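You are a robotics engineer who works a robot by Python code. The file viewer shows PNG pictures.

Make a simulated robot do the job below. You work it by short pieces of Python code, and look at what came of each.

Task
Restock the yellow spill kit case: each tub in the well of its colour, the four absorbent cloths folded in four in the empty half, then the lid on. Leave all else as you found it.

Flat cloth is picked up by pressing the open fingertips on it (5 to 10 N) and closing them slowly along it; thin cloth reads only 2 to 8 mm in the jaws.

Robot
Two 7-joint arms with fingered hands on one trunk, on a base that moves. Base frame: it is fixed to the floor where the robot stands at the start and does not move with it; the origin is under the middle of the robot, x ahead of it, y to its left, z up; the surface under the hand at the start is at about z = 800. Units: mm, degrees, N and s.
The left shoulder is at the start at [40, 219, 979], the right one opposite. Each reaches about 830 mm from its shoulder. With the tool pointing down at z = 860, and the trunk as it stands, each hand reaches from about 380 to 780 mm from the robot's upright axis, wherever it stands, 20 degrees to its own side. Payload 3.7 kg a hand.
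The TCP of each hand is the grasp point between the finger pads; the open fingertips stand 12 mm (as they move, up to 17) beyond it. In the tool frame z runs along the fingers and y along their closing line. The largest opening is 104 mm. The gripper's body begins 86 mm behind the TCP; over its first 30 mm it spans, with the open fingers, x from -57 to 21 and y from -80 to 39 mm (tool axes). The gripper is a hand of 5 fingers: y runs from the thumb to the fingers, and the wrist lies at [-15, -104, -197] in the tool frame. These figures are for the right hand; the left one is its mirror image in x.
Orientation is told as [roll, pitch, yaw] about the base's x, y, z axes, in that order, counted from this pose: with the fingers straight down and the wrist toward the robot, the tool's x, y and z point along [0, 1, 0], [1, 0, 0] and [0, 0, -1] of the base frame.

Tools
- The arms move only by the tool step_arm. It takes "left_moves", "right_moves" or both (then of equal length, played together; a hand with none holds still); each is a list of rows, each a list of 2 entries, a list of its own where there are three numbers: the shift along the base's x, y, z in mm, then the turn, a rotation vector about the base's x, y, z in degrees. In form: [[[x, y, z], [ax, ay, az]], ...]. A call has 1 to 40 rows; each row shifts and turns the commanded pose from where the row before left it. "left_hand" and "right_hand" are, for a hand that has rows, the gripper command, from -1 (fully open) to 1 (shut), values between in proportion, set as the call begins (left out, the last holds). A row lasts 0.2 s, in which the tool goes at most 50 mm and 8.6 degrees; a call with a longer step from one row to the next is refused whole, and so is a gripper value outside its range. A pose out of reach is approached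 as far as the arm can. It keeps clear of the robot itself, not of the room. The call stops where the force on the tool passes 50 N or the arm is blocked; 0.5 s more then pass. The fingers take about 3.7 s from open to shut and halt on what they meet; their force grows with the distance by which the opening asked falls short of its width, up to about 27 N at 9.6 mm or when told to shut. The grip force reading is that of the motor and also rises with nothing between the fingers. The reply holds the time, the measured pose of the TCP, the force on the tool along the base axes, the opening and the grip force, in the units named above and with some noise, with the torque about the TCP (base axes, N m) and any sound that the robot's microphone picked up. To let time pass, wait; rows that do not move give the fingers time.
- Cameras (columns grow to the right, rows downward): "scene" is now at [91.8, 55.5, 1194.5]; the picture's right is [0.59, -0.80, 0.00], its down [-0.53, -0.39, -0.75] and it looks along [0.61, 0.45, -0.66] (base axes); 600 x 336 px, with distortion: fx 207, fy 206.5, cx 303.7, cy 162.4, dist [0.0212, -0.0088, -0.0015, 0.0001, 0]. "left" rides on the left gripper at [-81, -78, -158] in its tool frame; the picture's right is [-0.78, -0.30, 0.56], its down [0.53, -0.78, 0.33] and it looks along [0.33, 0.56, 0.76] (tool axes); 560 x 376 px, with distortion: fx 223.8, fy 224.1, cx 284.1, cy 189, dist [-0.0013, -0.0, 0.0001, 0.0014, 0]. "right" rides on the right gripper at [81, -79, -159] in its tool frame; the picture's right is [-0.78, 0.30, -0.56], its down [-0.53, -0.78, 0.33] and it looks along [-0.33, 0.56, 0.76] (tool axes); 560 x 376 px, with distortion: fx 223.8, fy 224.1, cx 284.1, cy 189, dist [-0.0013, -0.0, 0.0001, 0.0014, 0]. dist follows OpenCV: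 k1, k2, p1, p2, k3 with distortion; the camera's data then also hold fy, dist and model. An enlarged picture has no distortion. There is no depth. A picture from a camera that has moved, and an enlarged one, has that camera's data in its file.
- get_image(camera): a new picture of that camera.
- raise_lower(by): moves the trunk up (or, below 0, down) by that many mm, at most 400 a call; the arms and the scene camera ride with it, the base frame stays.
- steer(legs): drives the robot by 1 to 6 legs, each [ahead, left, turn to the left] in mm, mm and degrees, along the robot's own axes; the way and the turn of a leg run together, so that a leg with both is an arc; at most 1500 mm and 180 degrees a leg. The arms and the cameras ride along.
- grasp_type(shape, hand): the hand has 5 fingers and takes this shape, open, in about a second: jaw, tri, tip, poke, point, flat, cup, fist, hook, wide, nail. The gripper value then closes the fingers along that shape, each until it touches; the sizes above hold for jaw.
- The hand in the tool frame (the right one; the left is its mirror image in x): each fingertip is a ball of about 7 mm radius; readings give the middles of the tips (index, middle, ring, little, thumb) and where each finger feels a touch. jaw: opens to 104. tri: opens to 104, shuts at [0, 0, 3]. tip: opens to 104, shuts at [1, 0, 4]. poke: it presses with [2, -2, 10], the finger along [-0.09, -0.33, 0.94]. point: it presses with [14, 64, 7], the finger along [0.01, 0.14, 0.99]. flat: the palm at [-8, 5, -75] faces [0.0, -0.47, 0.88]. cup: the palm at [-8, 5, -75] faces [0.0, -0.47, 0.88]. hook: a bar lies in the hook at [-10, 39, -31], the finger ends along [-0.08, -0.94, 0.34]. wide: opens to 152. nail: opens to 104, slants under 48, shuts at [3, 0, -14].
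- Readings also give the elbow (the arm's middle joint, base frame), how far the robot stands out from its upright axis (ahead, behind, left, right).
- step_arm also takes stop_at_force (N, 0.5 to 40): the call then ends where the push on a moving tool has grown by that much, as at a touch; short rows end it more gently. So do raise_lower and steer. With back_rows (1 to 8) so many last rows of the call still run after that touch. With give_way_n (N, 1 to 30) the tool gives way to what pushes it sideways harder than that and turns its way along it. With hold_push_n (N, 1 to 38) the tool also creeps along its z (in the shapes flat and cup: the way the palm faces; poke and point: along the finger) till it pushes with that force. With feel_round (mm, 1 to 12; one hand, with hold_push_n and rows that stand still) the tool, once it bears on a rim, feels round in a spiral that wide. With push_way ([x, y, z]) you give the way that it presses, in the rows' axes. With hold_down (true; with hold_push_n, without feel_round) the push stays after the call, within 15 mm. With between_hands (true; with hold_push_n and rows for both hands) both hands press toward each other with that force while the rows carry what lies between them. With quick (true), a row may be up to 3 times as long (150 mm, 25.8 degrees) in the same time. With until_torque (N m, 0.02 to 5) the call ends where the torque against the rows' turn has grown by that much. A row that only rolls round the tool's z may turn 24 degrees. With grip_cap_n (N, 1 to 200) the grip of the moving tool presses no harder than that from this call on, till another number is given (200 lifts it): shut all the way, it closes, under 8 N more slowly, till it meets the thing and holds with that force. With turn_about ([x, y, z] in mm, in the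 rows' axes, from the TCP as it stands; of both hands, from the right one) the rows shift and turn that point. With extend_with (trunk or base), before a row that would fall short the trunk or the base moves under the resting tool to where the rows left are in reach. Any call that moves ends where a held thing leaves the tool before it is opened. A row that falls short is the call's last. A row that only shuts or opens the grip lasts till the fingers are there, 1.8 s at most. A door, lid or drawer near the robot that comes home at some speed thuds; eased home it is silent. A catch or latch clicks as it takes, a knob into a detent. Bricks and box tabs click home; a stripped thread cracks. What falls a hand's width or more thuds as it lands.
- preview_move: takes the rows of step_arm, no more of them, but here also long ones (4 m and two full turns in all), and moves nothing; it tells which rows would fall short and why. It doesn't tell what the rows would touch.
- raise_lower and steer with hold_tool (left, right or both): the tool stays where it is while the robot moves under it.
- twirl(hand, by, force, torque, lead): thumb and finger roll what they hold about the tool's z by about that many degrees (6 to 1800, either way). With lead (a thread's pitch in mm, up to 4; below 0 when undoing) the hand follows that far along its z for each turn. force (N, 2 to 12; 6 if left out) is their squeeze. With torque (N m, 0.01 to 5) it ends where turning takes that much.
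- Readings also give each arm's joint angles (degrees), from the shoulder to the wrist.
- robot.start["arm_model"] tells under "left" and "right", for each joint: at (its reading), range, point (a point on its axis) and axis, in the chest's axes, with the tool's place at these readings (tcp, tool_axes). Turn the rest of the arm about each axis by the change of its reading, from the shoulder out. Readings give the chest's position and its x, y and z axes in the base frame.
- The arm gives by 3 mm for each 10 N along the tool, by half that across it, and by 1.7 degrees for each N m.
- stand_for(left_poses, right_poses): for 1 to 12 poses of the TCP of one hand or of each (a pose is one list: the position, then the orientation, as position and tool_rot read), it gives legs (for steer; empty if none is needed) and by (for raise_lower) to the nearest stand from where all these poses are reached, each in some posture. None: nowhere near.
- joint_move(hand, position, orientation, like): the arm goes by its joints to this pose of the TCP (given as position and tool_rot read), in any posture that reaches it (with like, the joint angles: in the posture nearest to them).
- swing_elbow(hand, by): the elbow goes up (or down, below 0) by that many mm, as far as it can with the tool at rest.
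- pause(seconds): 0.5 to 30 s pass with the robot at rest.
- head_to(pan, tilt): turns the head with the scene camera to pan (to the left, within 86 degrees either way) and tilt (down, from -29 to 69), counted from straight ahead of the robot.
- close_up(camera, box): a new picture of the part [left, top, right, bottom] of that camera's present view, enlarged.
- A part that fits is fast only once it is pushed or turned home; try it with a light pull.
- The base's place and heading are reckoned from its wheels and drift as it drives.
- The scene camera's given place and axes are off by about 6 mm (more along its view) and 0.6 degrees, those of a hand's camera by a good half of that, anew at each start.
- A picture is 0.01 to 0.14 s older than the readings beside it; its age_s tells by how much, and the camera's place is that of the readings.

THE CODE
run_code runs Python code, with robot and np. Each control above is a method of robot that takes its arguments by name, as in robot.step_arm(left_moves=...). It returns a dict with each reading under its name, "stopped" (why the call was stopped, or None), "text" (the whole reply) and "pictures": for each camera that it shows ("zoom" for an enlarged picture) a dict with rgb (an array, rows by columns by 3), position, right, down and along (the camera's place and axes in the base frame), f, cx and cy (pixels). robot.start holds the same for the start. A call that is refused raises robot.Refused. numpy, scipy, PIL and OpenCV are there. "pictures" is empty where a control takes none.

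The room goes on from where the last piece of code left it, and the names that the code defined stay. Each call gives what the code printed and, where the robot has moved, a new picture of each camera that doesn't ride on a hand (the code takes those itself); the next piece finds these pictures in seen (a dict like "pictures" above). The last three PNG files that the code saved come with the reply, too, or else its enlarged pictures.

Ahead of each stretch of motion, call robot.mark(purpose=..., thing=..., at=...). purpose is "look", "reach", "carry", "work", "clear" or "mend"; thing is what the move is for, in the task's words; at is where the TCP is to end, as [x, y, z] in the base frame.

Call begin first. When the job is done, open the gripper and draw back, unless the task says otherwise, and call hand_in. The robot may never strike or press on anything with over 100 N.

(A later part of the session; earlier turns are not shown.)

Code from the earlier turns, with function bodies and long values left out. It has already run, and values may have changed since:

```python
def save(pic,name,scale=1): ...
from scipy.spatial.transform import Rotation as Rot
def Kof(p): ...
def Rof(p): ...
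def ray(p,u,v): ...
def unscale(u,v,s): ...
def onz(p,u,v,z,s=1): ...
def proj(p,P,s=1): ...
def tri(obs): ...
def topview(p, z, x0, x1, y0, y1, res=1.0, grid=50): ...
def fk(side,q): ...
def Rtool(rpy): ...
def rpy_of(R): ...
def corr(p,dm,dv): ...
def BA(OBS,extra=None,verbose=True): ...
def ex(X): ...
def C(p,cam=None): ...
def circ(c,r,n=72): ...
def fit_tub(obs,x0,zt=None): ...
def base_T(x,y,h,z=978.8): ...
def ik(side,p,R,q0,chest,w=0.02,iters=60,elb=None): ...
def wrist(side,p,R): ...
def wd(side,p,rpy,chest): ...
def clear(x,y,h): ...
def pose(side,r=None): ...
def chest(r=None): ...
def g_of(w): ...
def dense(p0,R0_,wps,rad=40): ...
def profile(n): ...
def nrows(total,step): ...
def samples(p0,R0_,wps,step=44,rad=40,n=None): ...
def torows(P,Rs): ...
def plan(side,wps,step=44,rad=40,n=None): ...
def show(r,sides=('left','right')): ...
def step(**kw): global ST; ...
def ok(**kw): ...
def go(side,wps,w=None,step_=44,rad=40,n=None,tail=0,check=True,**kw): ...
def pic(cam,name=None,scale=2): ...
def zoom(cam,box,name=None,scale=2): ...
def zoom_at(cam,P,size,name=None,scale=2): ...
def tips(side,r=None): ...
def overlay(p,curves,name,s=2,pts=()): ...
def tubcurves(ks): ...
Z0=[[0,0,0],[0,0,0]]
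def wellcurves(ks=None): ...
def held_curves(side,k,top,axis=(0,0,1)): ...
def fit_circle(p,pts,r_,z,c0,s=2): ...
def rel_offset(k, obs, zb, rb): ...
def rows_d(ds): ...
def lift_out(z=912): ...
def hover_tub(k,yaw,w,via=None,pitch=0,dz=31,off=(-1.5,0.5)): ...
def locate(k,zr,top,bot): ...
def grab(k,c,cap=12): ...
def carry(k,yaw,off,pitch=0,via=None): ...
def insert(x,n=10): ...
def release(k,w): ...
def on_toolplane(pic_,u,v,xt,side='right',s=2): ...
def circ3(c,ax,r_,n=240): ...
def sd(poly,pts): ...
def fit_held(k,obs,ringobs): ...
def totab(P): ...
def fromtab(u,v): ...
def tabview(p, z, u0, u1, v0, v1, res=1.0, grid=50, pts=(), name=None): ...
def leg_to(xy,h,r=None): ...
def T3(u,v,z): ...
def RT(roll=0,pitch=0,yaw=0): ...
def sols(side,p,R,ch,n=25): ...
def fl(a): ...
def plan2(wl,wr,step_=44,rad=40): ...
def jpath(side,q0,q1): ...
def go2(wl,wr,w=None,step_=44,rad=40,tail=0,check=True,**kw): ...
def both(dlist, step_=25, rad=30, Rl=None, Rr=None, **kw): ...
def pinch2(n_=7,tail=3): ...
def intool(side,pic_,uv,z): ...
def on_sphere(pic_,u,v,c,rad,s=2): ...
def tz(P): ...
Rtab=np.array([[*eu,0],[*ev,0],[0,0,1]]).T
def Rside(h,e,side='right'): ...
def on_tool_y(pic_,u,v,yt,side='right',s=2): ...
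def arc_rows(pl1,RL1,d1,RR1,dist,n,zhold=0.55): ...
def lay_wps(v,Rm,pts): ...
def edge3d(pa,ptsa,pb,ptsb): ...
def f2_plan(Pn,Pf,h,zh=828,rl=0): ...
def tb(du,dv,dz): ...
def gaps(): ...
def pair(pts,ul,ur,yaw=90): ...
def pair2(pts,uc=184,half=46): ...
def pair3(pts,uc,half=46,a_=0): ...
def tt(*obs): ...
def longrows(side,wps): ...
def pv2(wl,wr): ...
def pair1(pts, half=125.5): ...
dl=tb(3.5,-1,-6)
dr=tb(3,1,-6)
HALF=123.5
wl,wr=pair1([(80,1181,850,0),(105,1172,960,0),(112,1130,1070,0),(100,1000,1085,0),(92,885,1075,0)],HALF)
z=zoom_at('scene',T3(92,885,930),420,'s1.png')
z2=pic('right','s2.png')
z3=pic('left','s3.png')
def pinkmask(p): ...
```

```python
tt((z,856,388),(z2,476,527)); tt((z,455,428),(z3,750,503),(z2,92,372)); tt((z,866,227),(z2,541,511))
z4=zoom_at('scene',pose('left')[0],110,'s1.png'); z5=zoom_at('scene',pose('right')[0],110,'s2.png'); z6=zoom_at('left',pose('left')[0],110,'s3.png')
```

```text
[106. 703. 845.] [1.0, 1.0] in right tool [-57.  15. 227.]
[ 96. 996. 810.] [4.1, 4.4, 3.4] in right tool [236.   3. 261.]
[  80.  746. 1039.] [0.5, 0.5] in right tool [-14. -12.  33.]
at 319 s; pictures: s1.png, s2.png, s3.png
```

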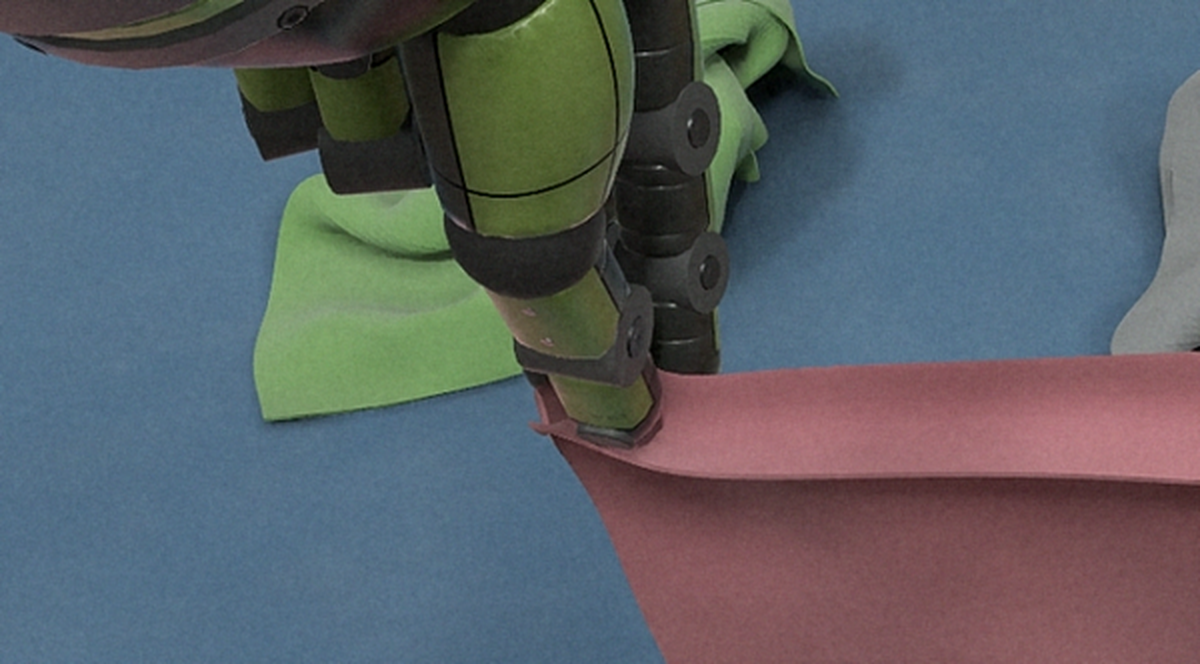

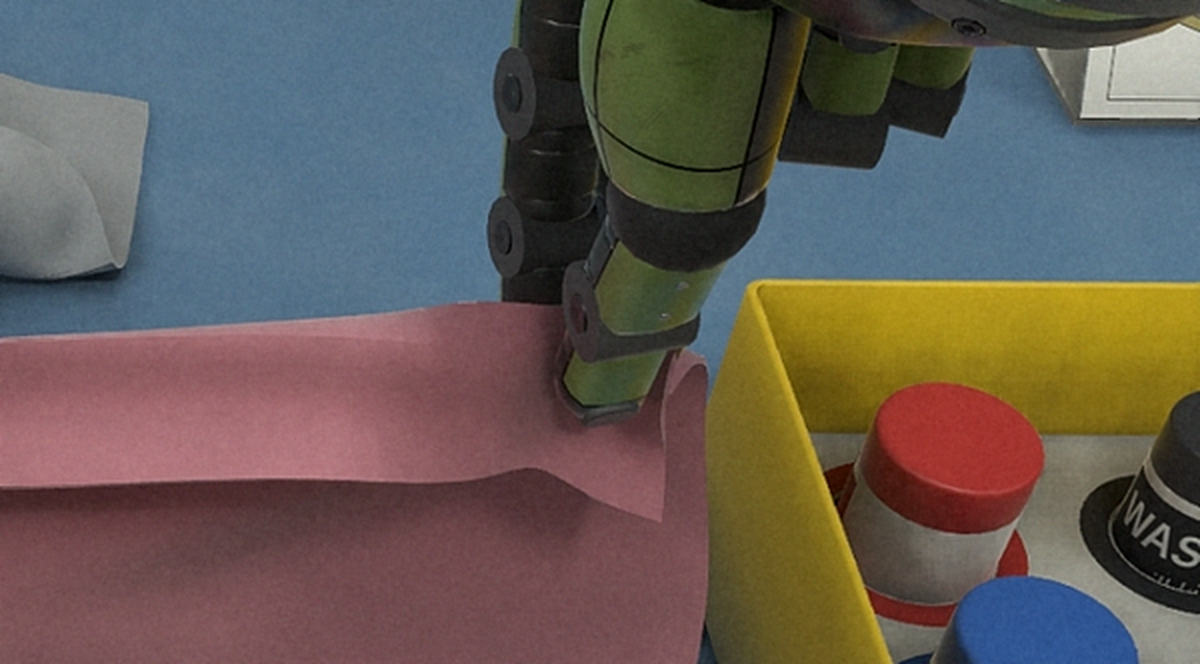

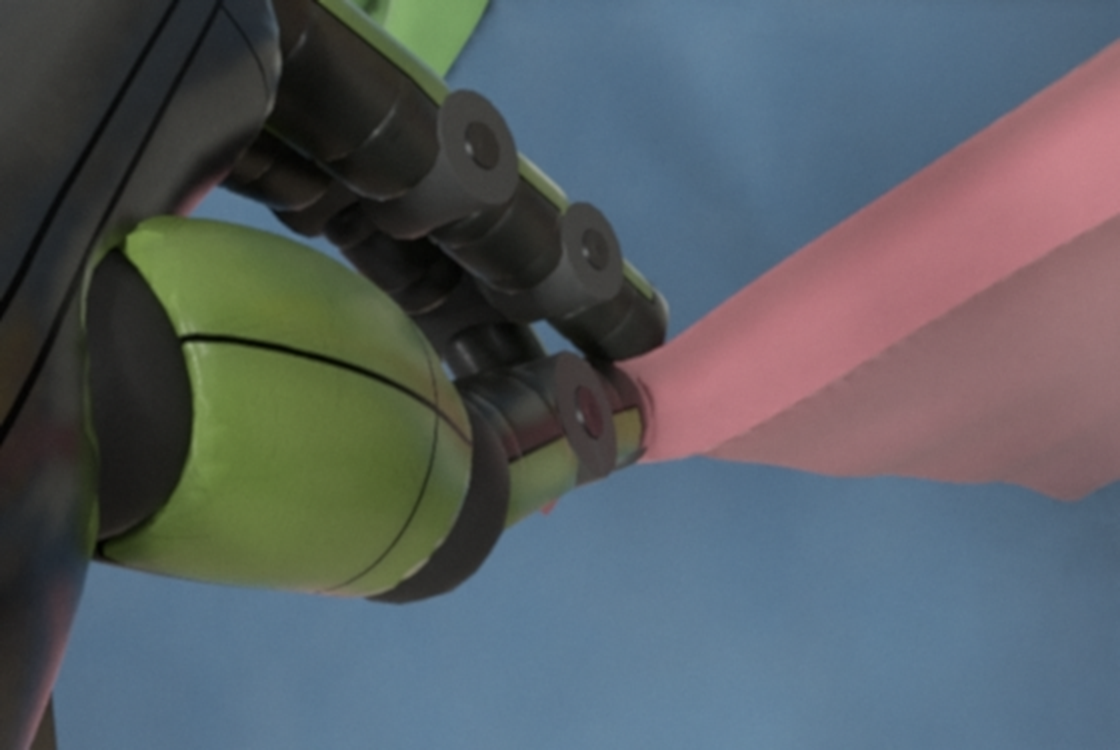

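```python
def pair1o(pts,half=122.5):
    # (u,v,z,tilt,du,dz): left is offset by +du/2,+dz/2, right by the opposite
    wl=[];wr=[]
    for u,v,z,t,du,dz in pts:
        Rm=Rtab@Rot.from_euler('y',t,degrees=True).as_matrix()@Rtab.T@RT(0,0,0)
        wl.append((T3(u+du/2,v+half,z+dz/2),Rm)); wr.append((T3(u-du/2,v-half,z-dz/2),Rm))
    return wl,wr
wl,wr=pair1o([(88,885,1056,0,0,30),(112,885,1022,0,4,29),(170,885,962,0,15,24),(240,885,908,0,25,12),(300,885,876,0,30,4)])
robot.mark(purpose='work',thing='pink cloth',at=wr[-1][0].tolist())
go2(wl,wr,step_=24,rad=30,tail=2)
gaps()
z=zoom_at('scene',T3(190,885,820),420,'s1.png')
im=tabview(C(z),799,20,330,700,1070,0.45,20,name='s2.png')
z2=pic('right','s3.png'); z3=pic('left')
```

```text
t 323.1 stopped: None
  left [726.6, 887.9, 878.3] [0.0, -0.1, -10.5] F [-0.4, 0.2, -0.2] w 0.0 gf 27.6 elb [467.9, 1162.9, 1147.0] q [90.9, 27.3, -105.0, 77.7, 59.3, -55.6, 65.5]
  right [650.4, 652.7, 874.0] [0.0, -0.2, -10.8] F [0.0, 0.1, 0.1] w 0.0 gf 27.1 elb [322.0, 470.9, 1127.0] q [86.6, 29.8, -98.7, 85.5, 52.9, -61.0, 67.7]
   ["left joints allow a turn about the tool's z of: [80.0, -80.0]", "right joints allow a turn about the tool's z of: [90.0, -100.0]"]
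{'left': (np.float64(9.2), 27.6, [[-9.4, 3.2, 4.5], [9.2, 0.9, 2.7], [-0.8, -7.1, 2.8]]), 'right': (np.float64(10.4), 27.1, [[8.4, 4.1, 3.5], [-8.5, 1.0, 3.0], [0.0, -7.8, 4.3]])}
at 323 s; pictures: scene, s1.png, s2.png, s3.png
```

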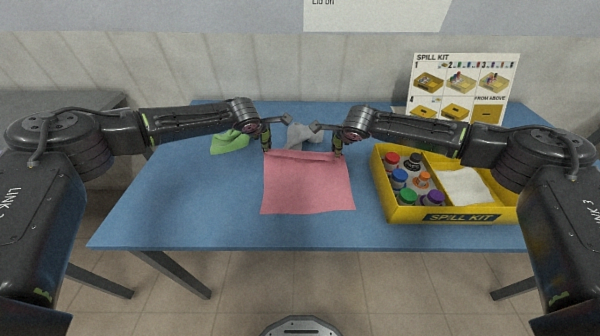

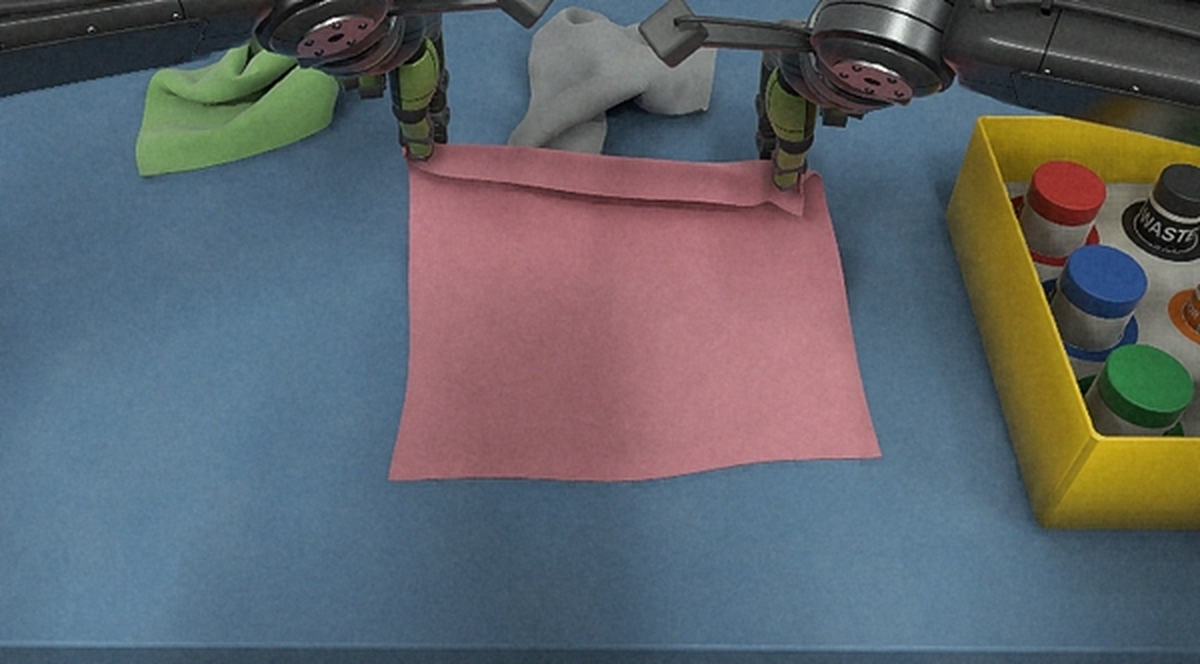

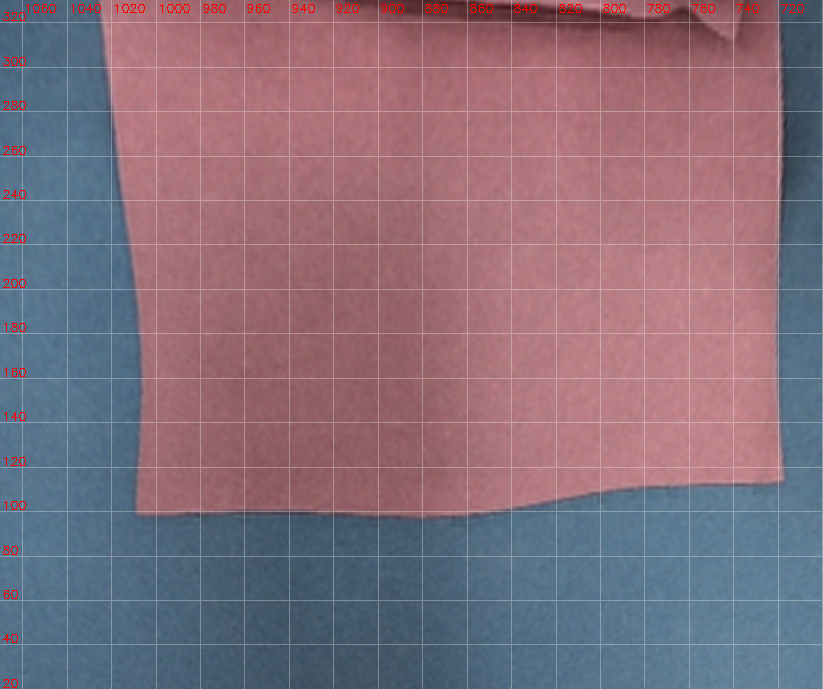

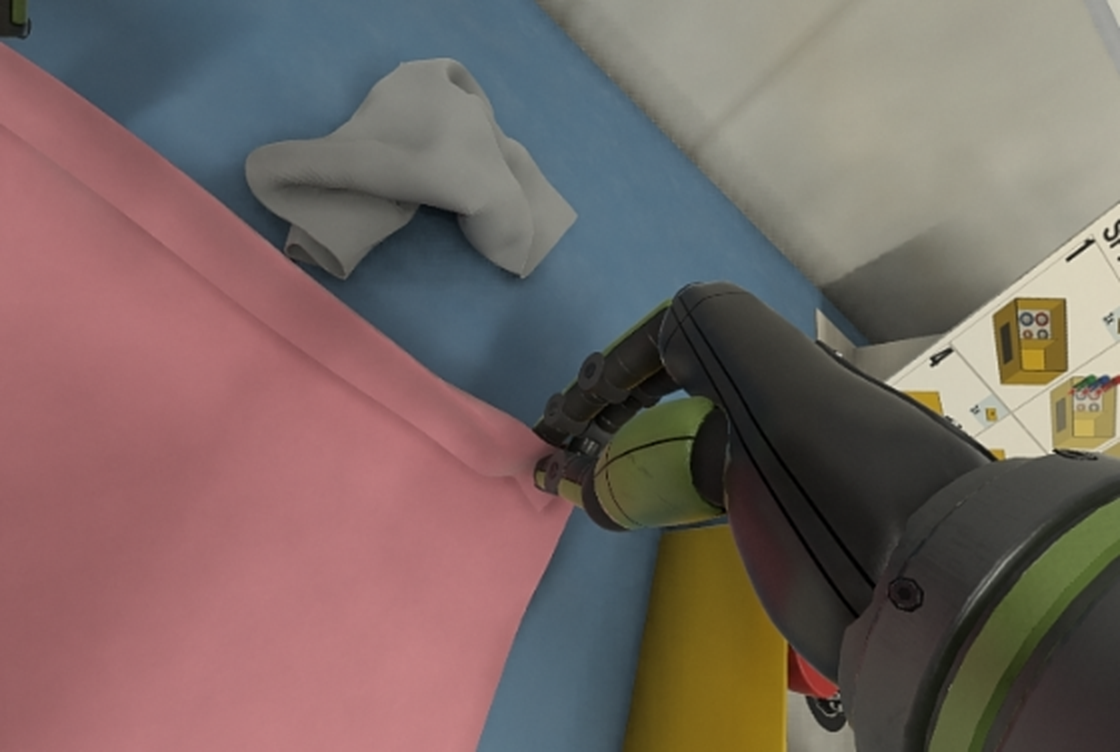

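```python
def Rtilt(t,yaw=0): return Rtab@Rot.from_euler('y',t,degrees=True).as_matrix()@Rtab.T@RT(0,0,yaw)
def LR(pts):
    return [(T3(*l),Rtilt(t)) for l,r,t in pts],[(T3(*r),Rtilt(t)) for l,r,t in pts]
wl,wr=LR([((275,1003,900),(262,757,882),3),((220,998,900),(225,751,882),9),((168,994,875),(188,747,866),16),((135,992,842),(165,746,846),20)])
robot.mark(purpose='work',thing='pink cloth',at=wr[-1][0].tolist())
go2(wl,wr,step_=22,rad=30,tail=2)
gaps()
z=zoom_at('scene',T3(170,870,820),380,'s1.png')
im=tabview(C(z),799,20,330,680,1050,0.45,20)
z2=zoom_at('right',T3(150,745,820),200,'s2.png'); z3=zoom_at('left',T3(130,992,820),200,'s3.png')
```

```text
t 326.4 stopped: None
  left [547.0, 905.6, 842.2] [-0.1, 20.3, -10.6] F [0.4, -0.1, -0.2] w 0.0 gf 26.9 elb [457.0, 1202.9, 1144.0] q [90.4, 34.8, -106.1, 104.5, 69.3, -69.6, 76.2]
  right [530.4, 659.0, 845.6] [0.2, 20.1, -10.7] F [-0.2, 0.6, 0.2] w 0.0 gf 27.4 elb [295.8, 441.1, 1125.0] q [85.8, 36.8, -98.9, 97.8, 69.4, -71.2, 65.1]
   ["left joints allow a turn about the tool's z of: [150.0, -130.0]", "right joints allow a turn about the tool's z of: [120.0, -130.0]"]
{'left': (np.float64(8.7), 26.9, [[-10.5, 2.3, 3.8], [9.2, 0.9, 2.7], [-0.8, -7.1, 2.8]]), 'right': (np.float64(10.4), 27.4, [[8.4, 4.1, 3.5], [-9.5, 1.1, 3.5], [0.0, -7.8, 4.3]])}
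at 326 s; pictures: scene, s1.png, s2.png, s3.png
```

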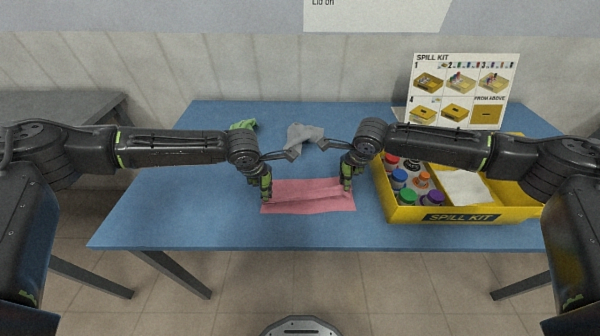

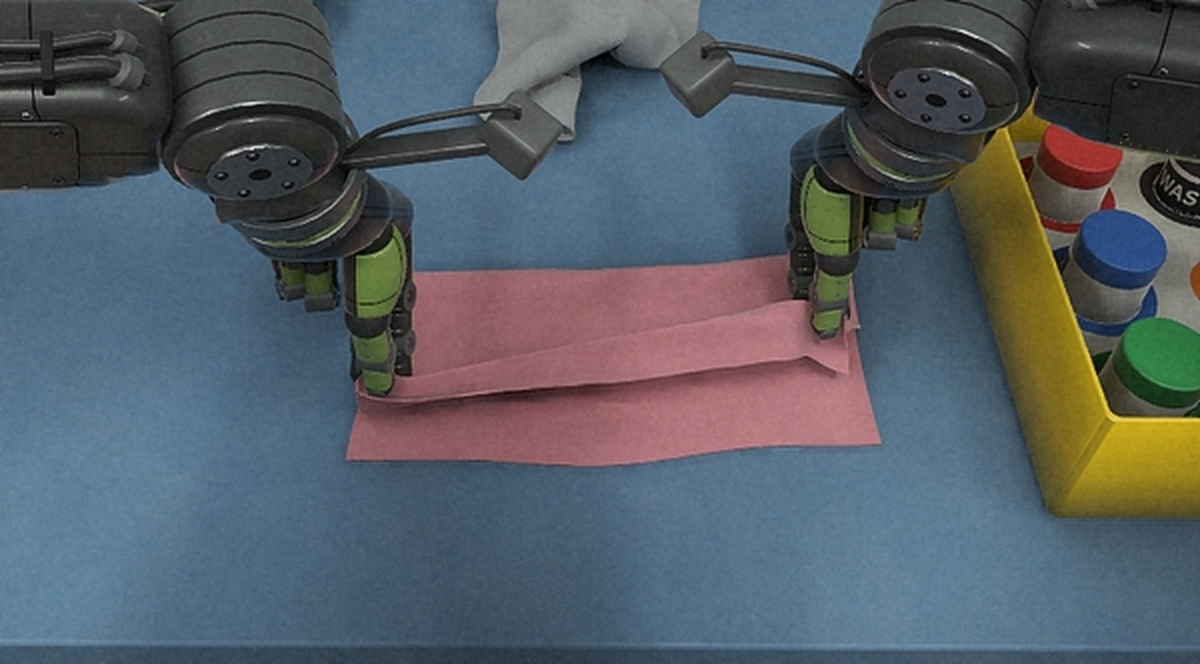

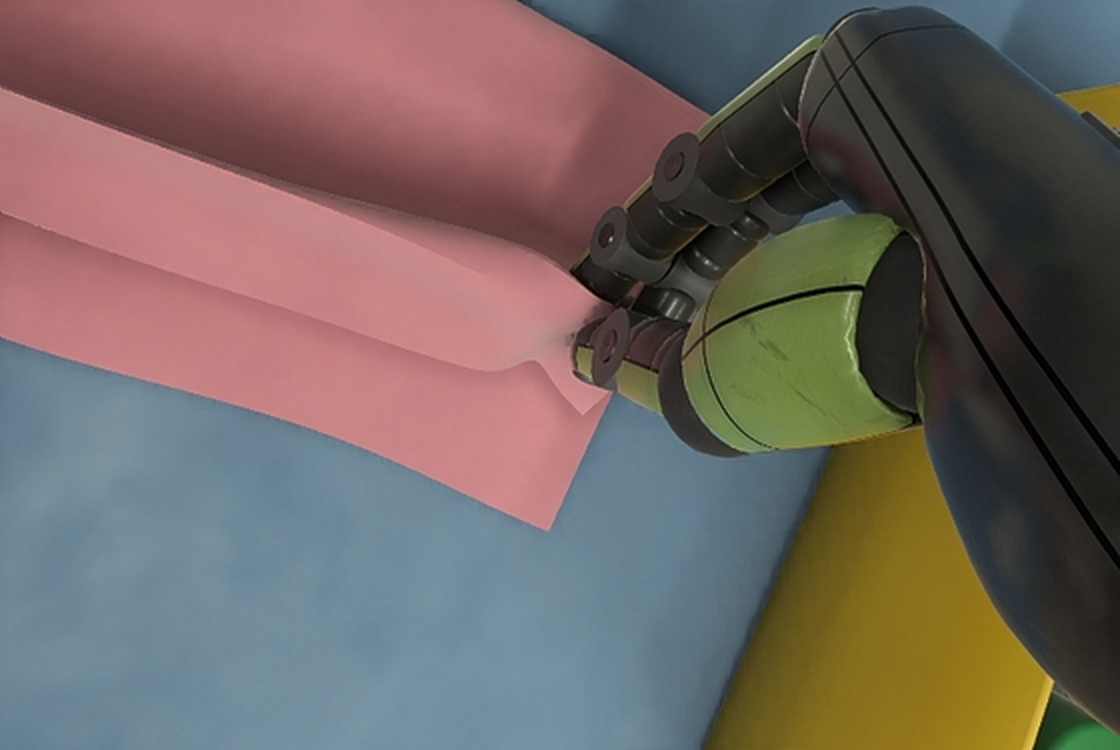

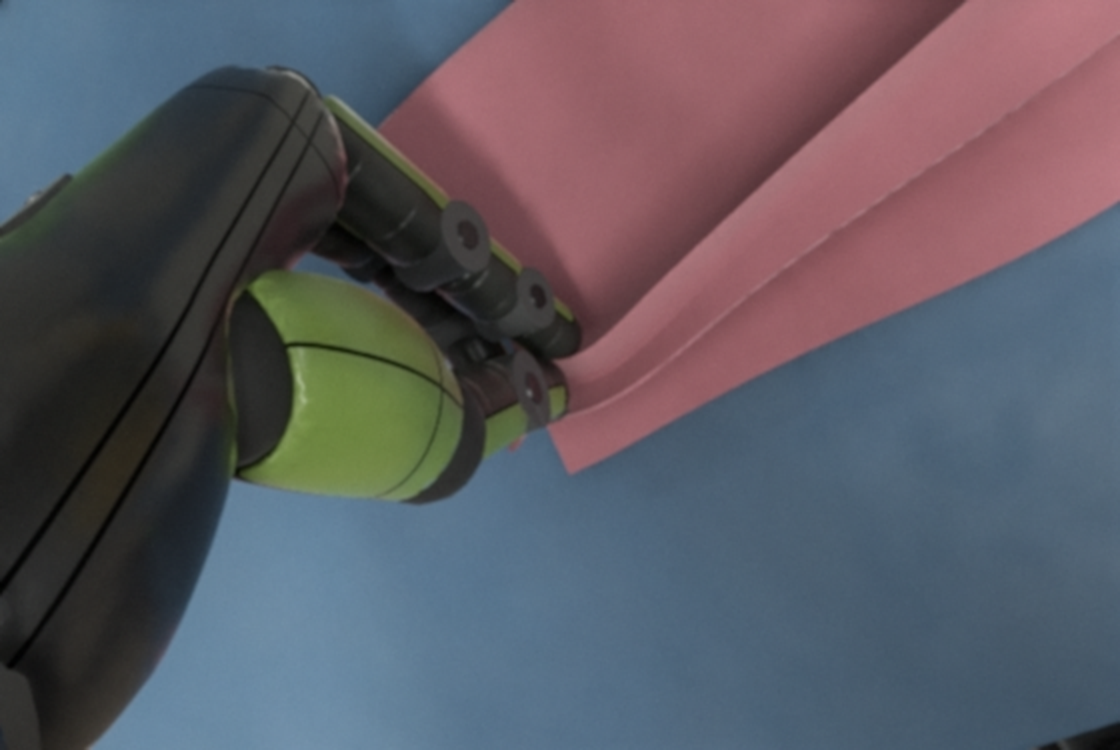

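```python
for nm,(p,u,v) in dict(BRs=(z,880,443),BRh=(z2,549,530),BLs=(z,347,459),BLh=(z3,571,474),mid=(z,600,465),foldL=(z,420,272),foldR=(z,780,256)).items(): print(nm,tz(onz(C(p),u,v,800,2)).round(0))
tt((z,848,374),(z2,585,414)); tt((z,806,357),(z2,532,361)); 
print(tz(pose('left')[0]),tz(pose('right')[0]))
```

```text
BRs [110. 718. 800.]
BRh [112. 718. 800.]
BLs [ 101. 1007.  800.]
BLh [ 106. 1012.  800.]
mid [ 97. 871. 800.]
foldL [230. 980. 800.]
foldR [243. 756. 800.]
[144. 732. 816.] [0.0, 0.0] in right tool [-14. -10.  35.]
[149. 756. 826.] [0.2, 0.2] in right tool [10. -8. 24.]
[135.5 992.1 842.2] [165.4 746.7 845.6]
at 326 s; pictures: none, as the robot has not moved
```

```python
wl,wr=LR([((121,990,835),(143,744,842),22),((116,990,819),(137,744,824),22)])
go2(wl,wr,step_=12,rad=8,tail=0)
robot.mark(purpose='clear',thing='pink cloth',at=T3(150,744,900).tolist())
step(left_moves=[Z0]*4,right_moves=[Z0]*4,left_hand=g_of(20),right_hand=g_of(22))
z=zoom_at('scene',T3(170,870,820),380,'s1.png')
z2=zoom_at('right',T3(150,745,820),200,'s2.png'); z3=zoom_at('left',T3(130,992,820),200,'s3.png')
```

```text
t 327.9 stopped: None
  left [527.3, 907.6, 818.1] [-0.1, 21.6, -11.0] F [0.2, 0.3, 0.1] w 0.0 gf 27.2 elb [455.9, 1202.8, 1131.0] q [87.6, 34.9, -107.2, 106.4, 66.7, -68.9, 78.5]
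  right [501.7, 661.6, 824.2] [-0.2, 21.9, -10.8] F [-0.2, 0.3, -0.1] w 0.0 gf 26.4 elb [287.9, 434.8, 1113.9] q [83.4, 38.6, -99.9, 102.2, 67.2, -71.4, 68.2]
   ["left joints allow a turn about the tool's z of: [160.0, -140.0]", "right joints allow a turn about the tool's z of: [130.0, -140.0]"]
t 329.8 stopped: None
  left [527.3, 907.7, 818.4] [-0.1, 21.6, -11.0] F [0.1, 0.8, 0.7] w 19.2 gf 0.1 elb [456.1, 1204.0, 1130.9] q [87.6, 34.9, -107.2, 106.4, 66.7, -68.9, 78.5]
  right [501.8, 661.6, 824.3] [-0.2, 21.9, -10.8] F [-0.6, -0.3, 0.2] w 22.7 gf 0.1 elb [287.9, 434.8, 1113.9] q [83.4, 38.6, -99.9, 102.1, 67.3, -71.4, 68.2]
   ["left joints allow a turn about the tool's z of: [160.0, -140.0]", "right joints allow a turn about the tool's z of: [130.0, -140.0]"]
at 330 s; pictures: scene, s1.png, s2.png, s3.png
```

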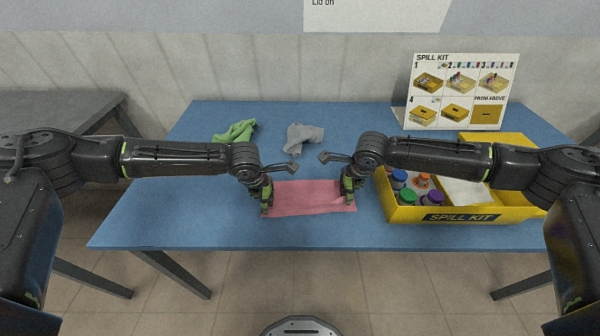

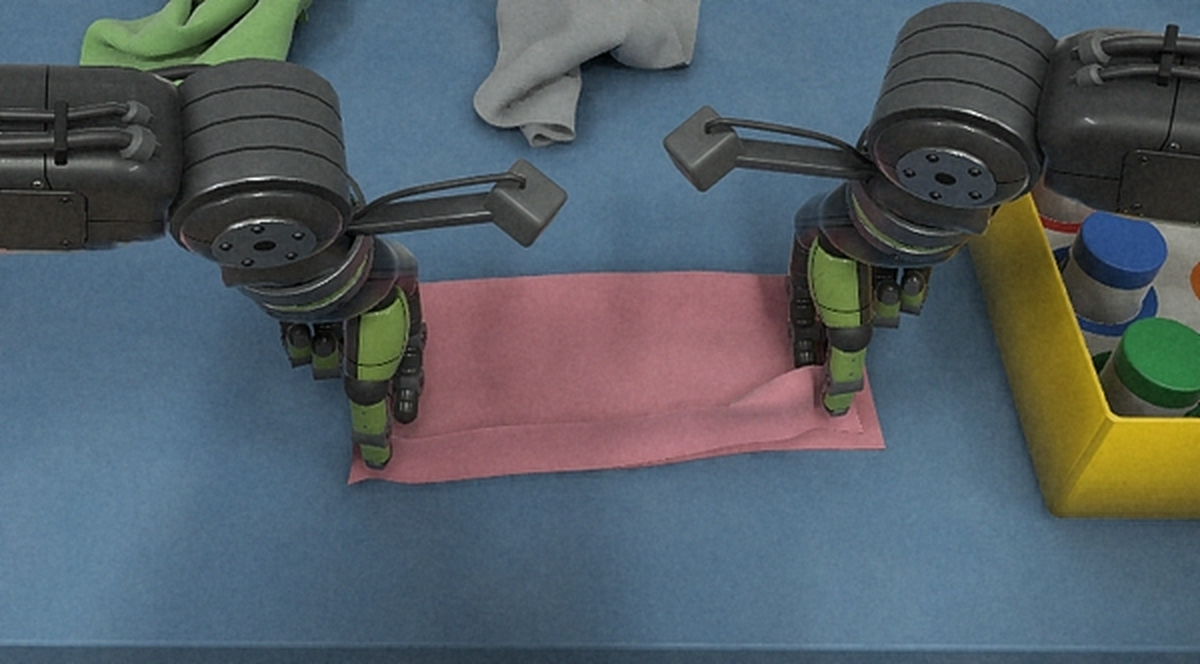

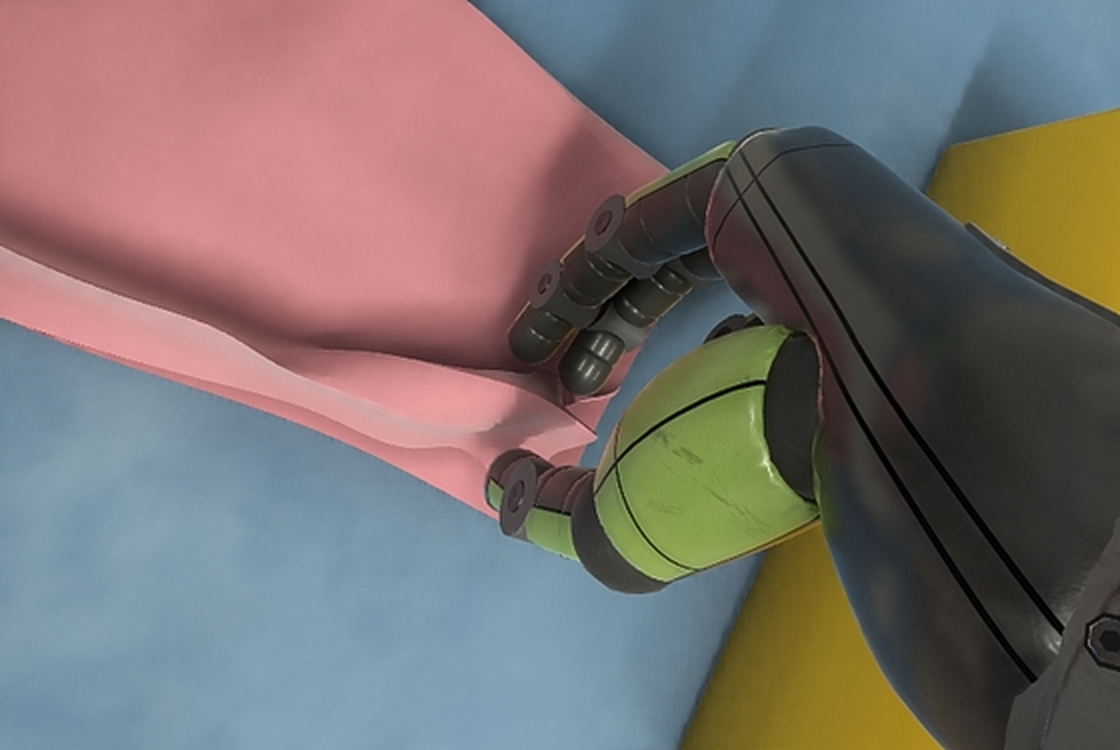

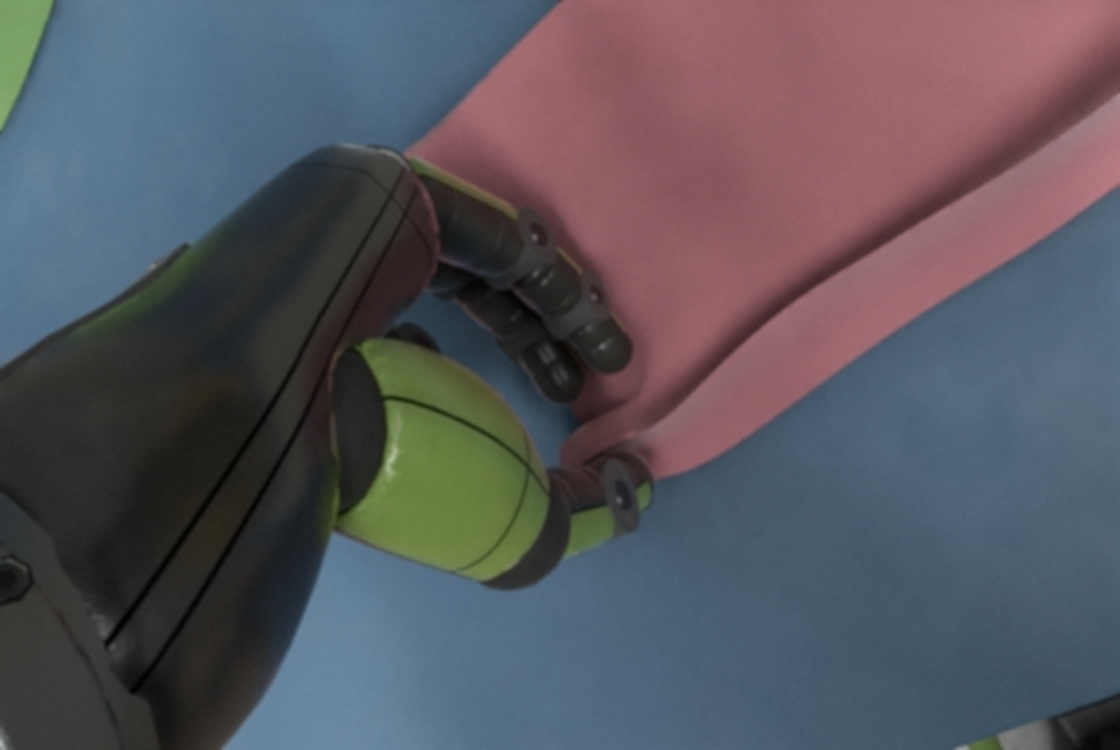

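```python
RLm=RT(0,0,-90); RRp=RT(0,0,90)
wl=[(T3(124,990,850),Rtilt(20)),(T3(122,985,885),RT(0,0,-40)),(T3(119,972,875),RLm),(T3(119,971,850),RLm)]
wr=[(T3(146,744,858),Rtilt(20)),(T3(200,800,890),RT(0,0,45)),(T3(215,900,885),RRp),(T3(213,971,850),RRp)]
robot.mark(purpose='reach',thing='pink cloth',at=wr[-1][0].tolist())
go2(wl,wr,w=44,step_=40,rad=30,tail=1)
z=zoom_at('scene',T3(170,870,820),380,'s1.png')
z2=zoom_at('right',T3(170,960,810),240,'s2.png'); z3=zoom_at('left',T3(150,980,810),220,'s3.png')
```

```text
t 334.0 stopped: None
  left [526.4, 888.3, 849.7] [0.1, 0.3, -100.9] F [-0.4, 0.0, -0.2] w 43.5 gf 0.0 elb [438.0, 1243.9, 1126.0] q [86.1, 42.9, -102.9, 99.6, 110.2, -45.7, -45.3]
  right [619.0, 870.8, 849.7] [0.1, 0.0, 79.3] F [-0.1, 0.1, 0.0] w 43.7 gf 0.1 elb [373.9, 595.1, 1080.1] q [77.6, 5.1, -87.0, 55.7, 105.9, -57.6, -49.2]
   ["left joints allow a turn about the tool's z of: [70.0, -20.0]", "right joints allow a turn about the tool's z of: [90.0, -20.0]"]
at 334 s; pictures: scene, s1.png, s2.png, s3.png
```

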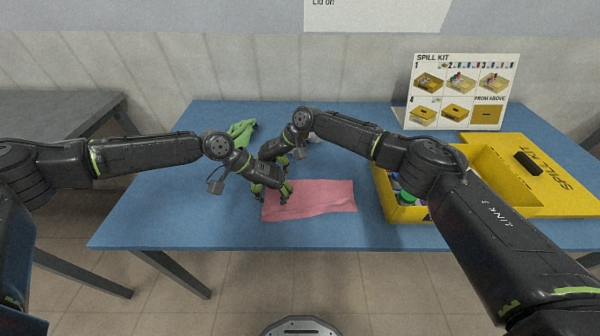

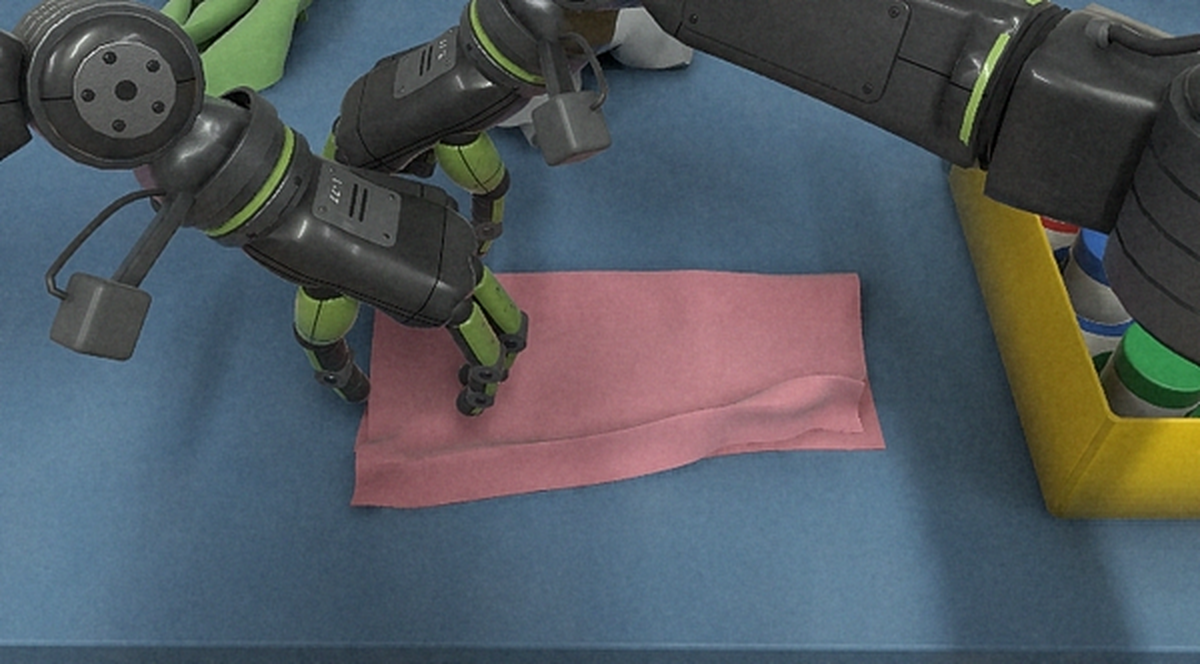

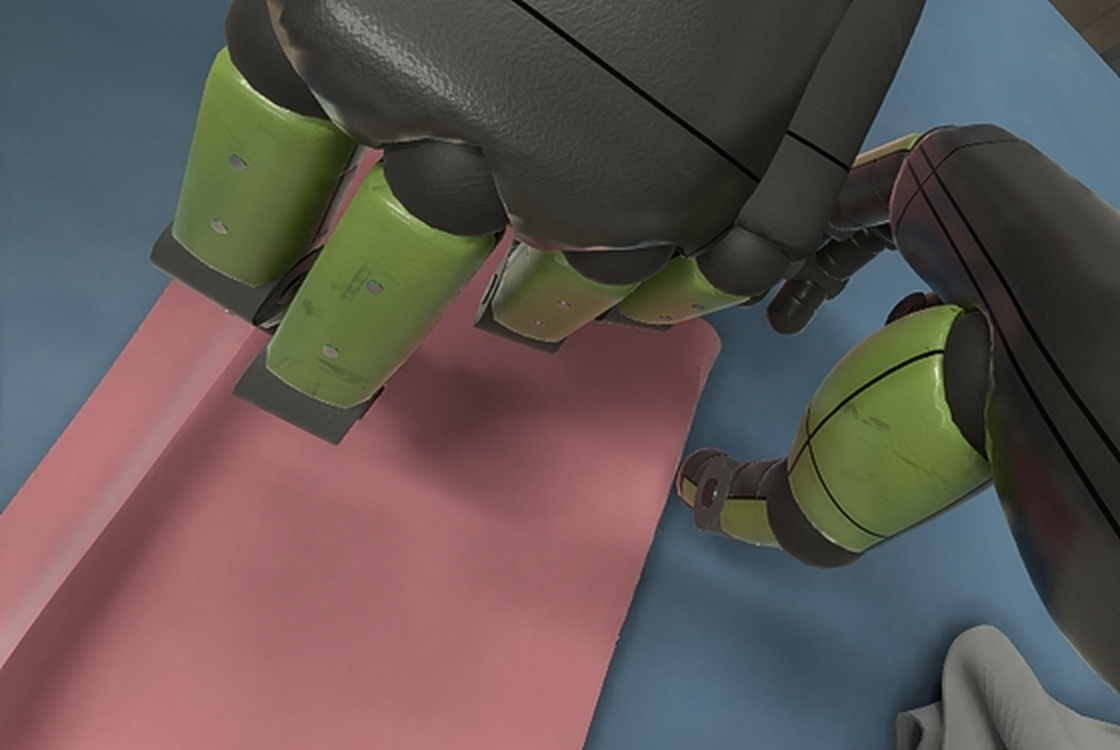

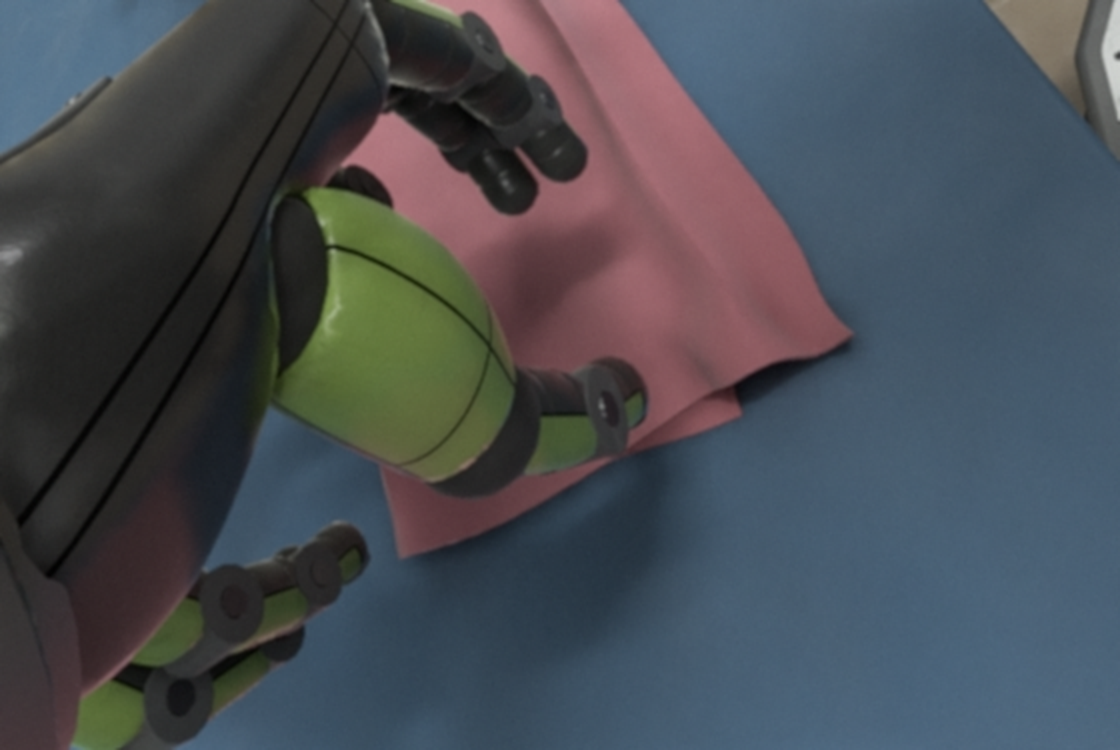

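```python
for nm,(p,u,v) in dict(TLs=(z,352,504),TLh=(z3,853,334),BLh=(z3,742,417),BLs=(z,355,452),foldLh=(z3,401,558),foldLr=(z2,718,335),fold2=(z2,650,560),TR=(z,862,431),BR=(z,885,448),foldR=(z,858,274),topedge=(z3,640,445),cross=(z,710,455)).items(): print(nm,tz(onz(C(p),u,v,802,2)).round(0))
im=tabview(C(z),802,40,280,690,1040,0.33,20,name='s1.png')
```

```text
TLs [  74. 1001.  802.]
TLh [  75. 1003.  802.]
BLh [ 109. 1009.  802.]
BLs [ 104. 1003.  802.]
foldLh [ 228. 1002.  802.]
foldLr [ 216. 1005.  802.]
fold2 [222. 925. 802.]
TR [117. 727. 802.]
BR [106. 716. 802.]
foldR [227. 710. 802.]
topedge [ 139. 1004.  802.]
cross [102. 812. 802.]
at 334 s; pictures: s1.png
```

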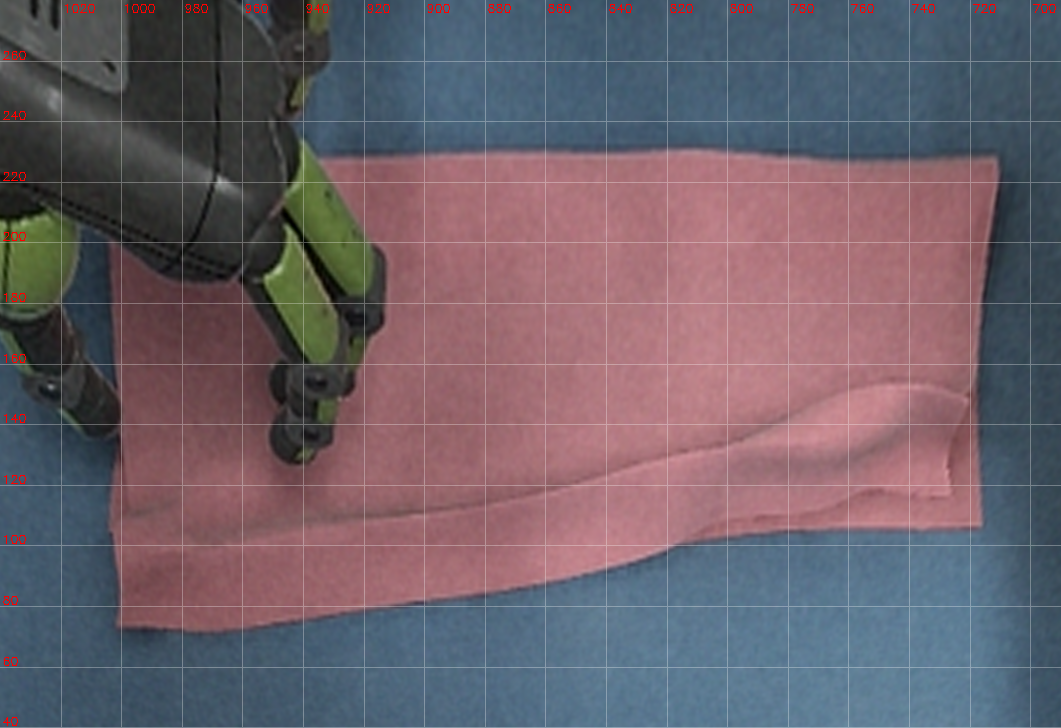

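```python
wl=[(T3(121,800,852),RLm),(T3(122,764,838),RLm)]
wr=[(T3(214,790,852),RRp),(T3(214,754,838),RRp)]
robot.mark(purpose='reach',thing='pink cloth',at=wr[-1][0].tolist())
go2(wl,wr,step_=40,rad=30,tail=1)
z=zoom_at('scene',T3(170,770,820),260,'s1.png')
z2=zoom_at('right',T3(190,745,810),220,'s2.png'); z3=zoom_at('left',T3(130,755,810),200,'s3.png')
```

```text
t 336.7 stopped: None
  left [491.0, 683.5, 838.6] [0.0, 0.0, -100.9] F [-0.3, 0.3, -0.3] w 43.5 gf 0.0 elb [472.9, 1061.8, 1120.8] q [86.0, 9.0, -105.4, 80.7, 104.8, -38.8, -26.6]
  right [580.2, 656.4, 838.5] [0.1, -0.2, 79.3] F [0.0, 0.1, 0.0] w 43.7 gf 0.1 elb [298.9, 454.2, 1078.1] q [74.7, 34.1, -84.1, 68.9, 112.9, -64.1, -65.8]
   ["left joints allow a turn about the tool's z of: [70.0, -10.0]", "right joints allow a turn about the tool's z of: [100.0, -60.0]"]
at 337 s; pictures: scene, s1.png, s2.png, s3.png
```

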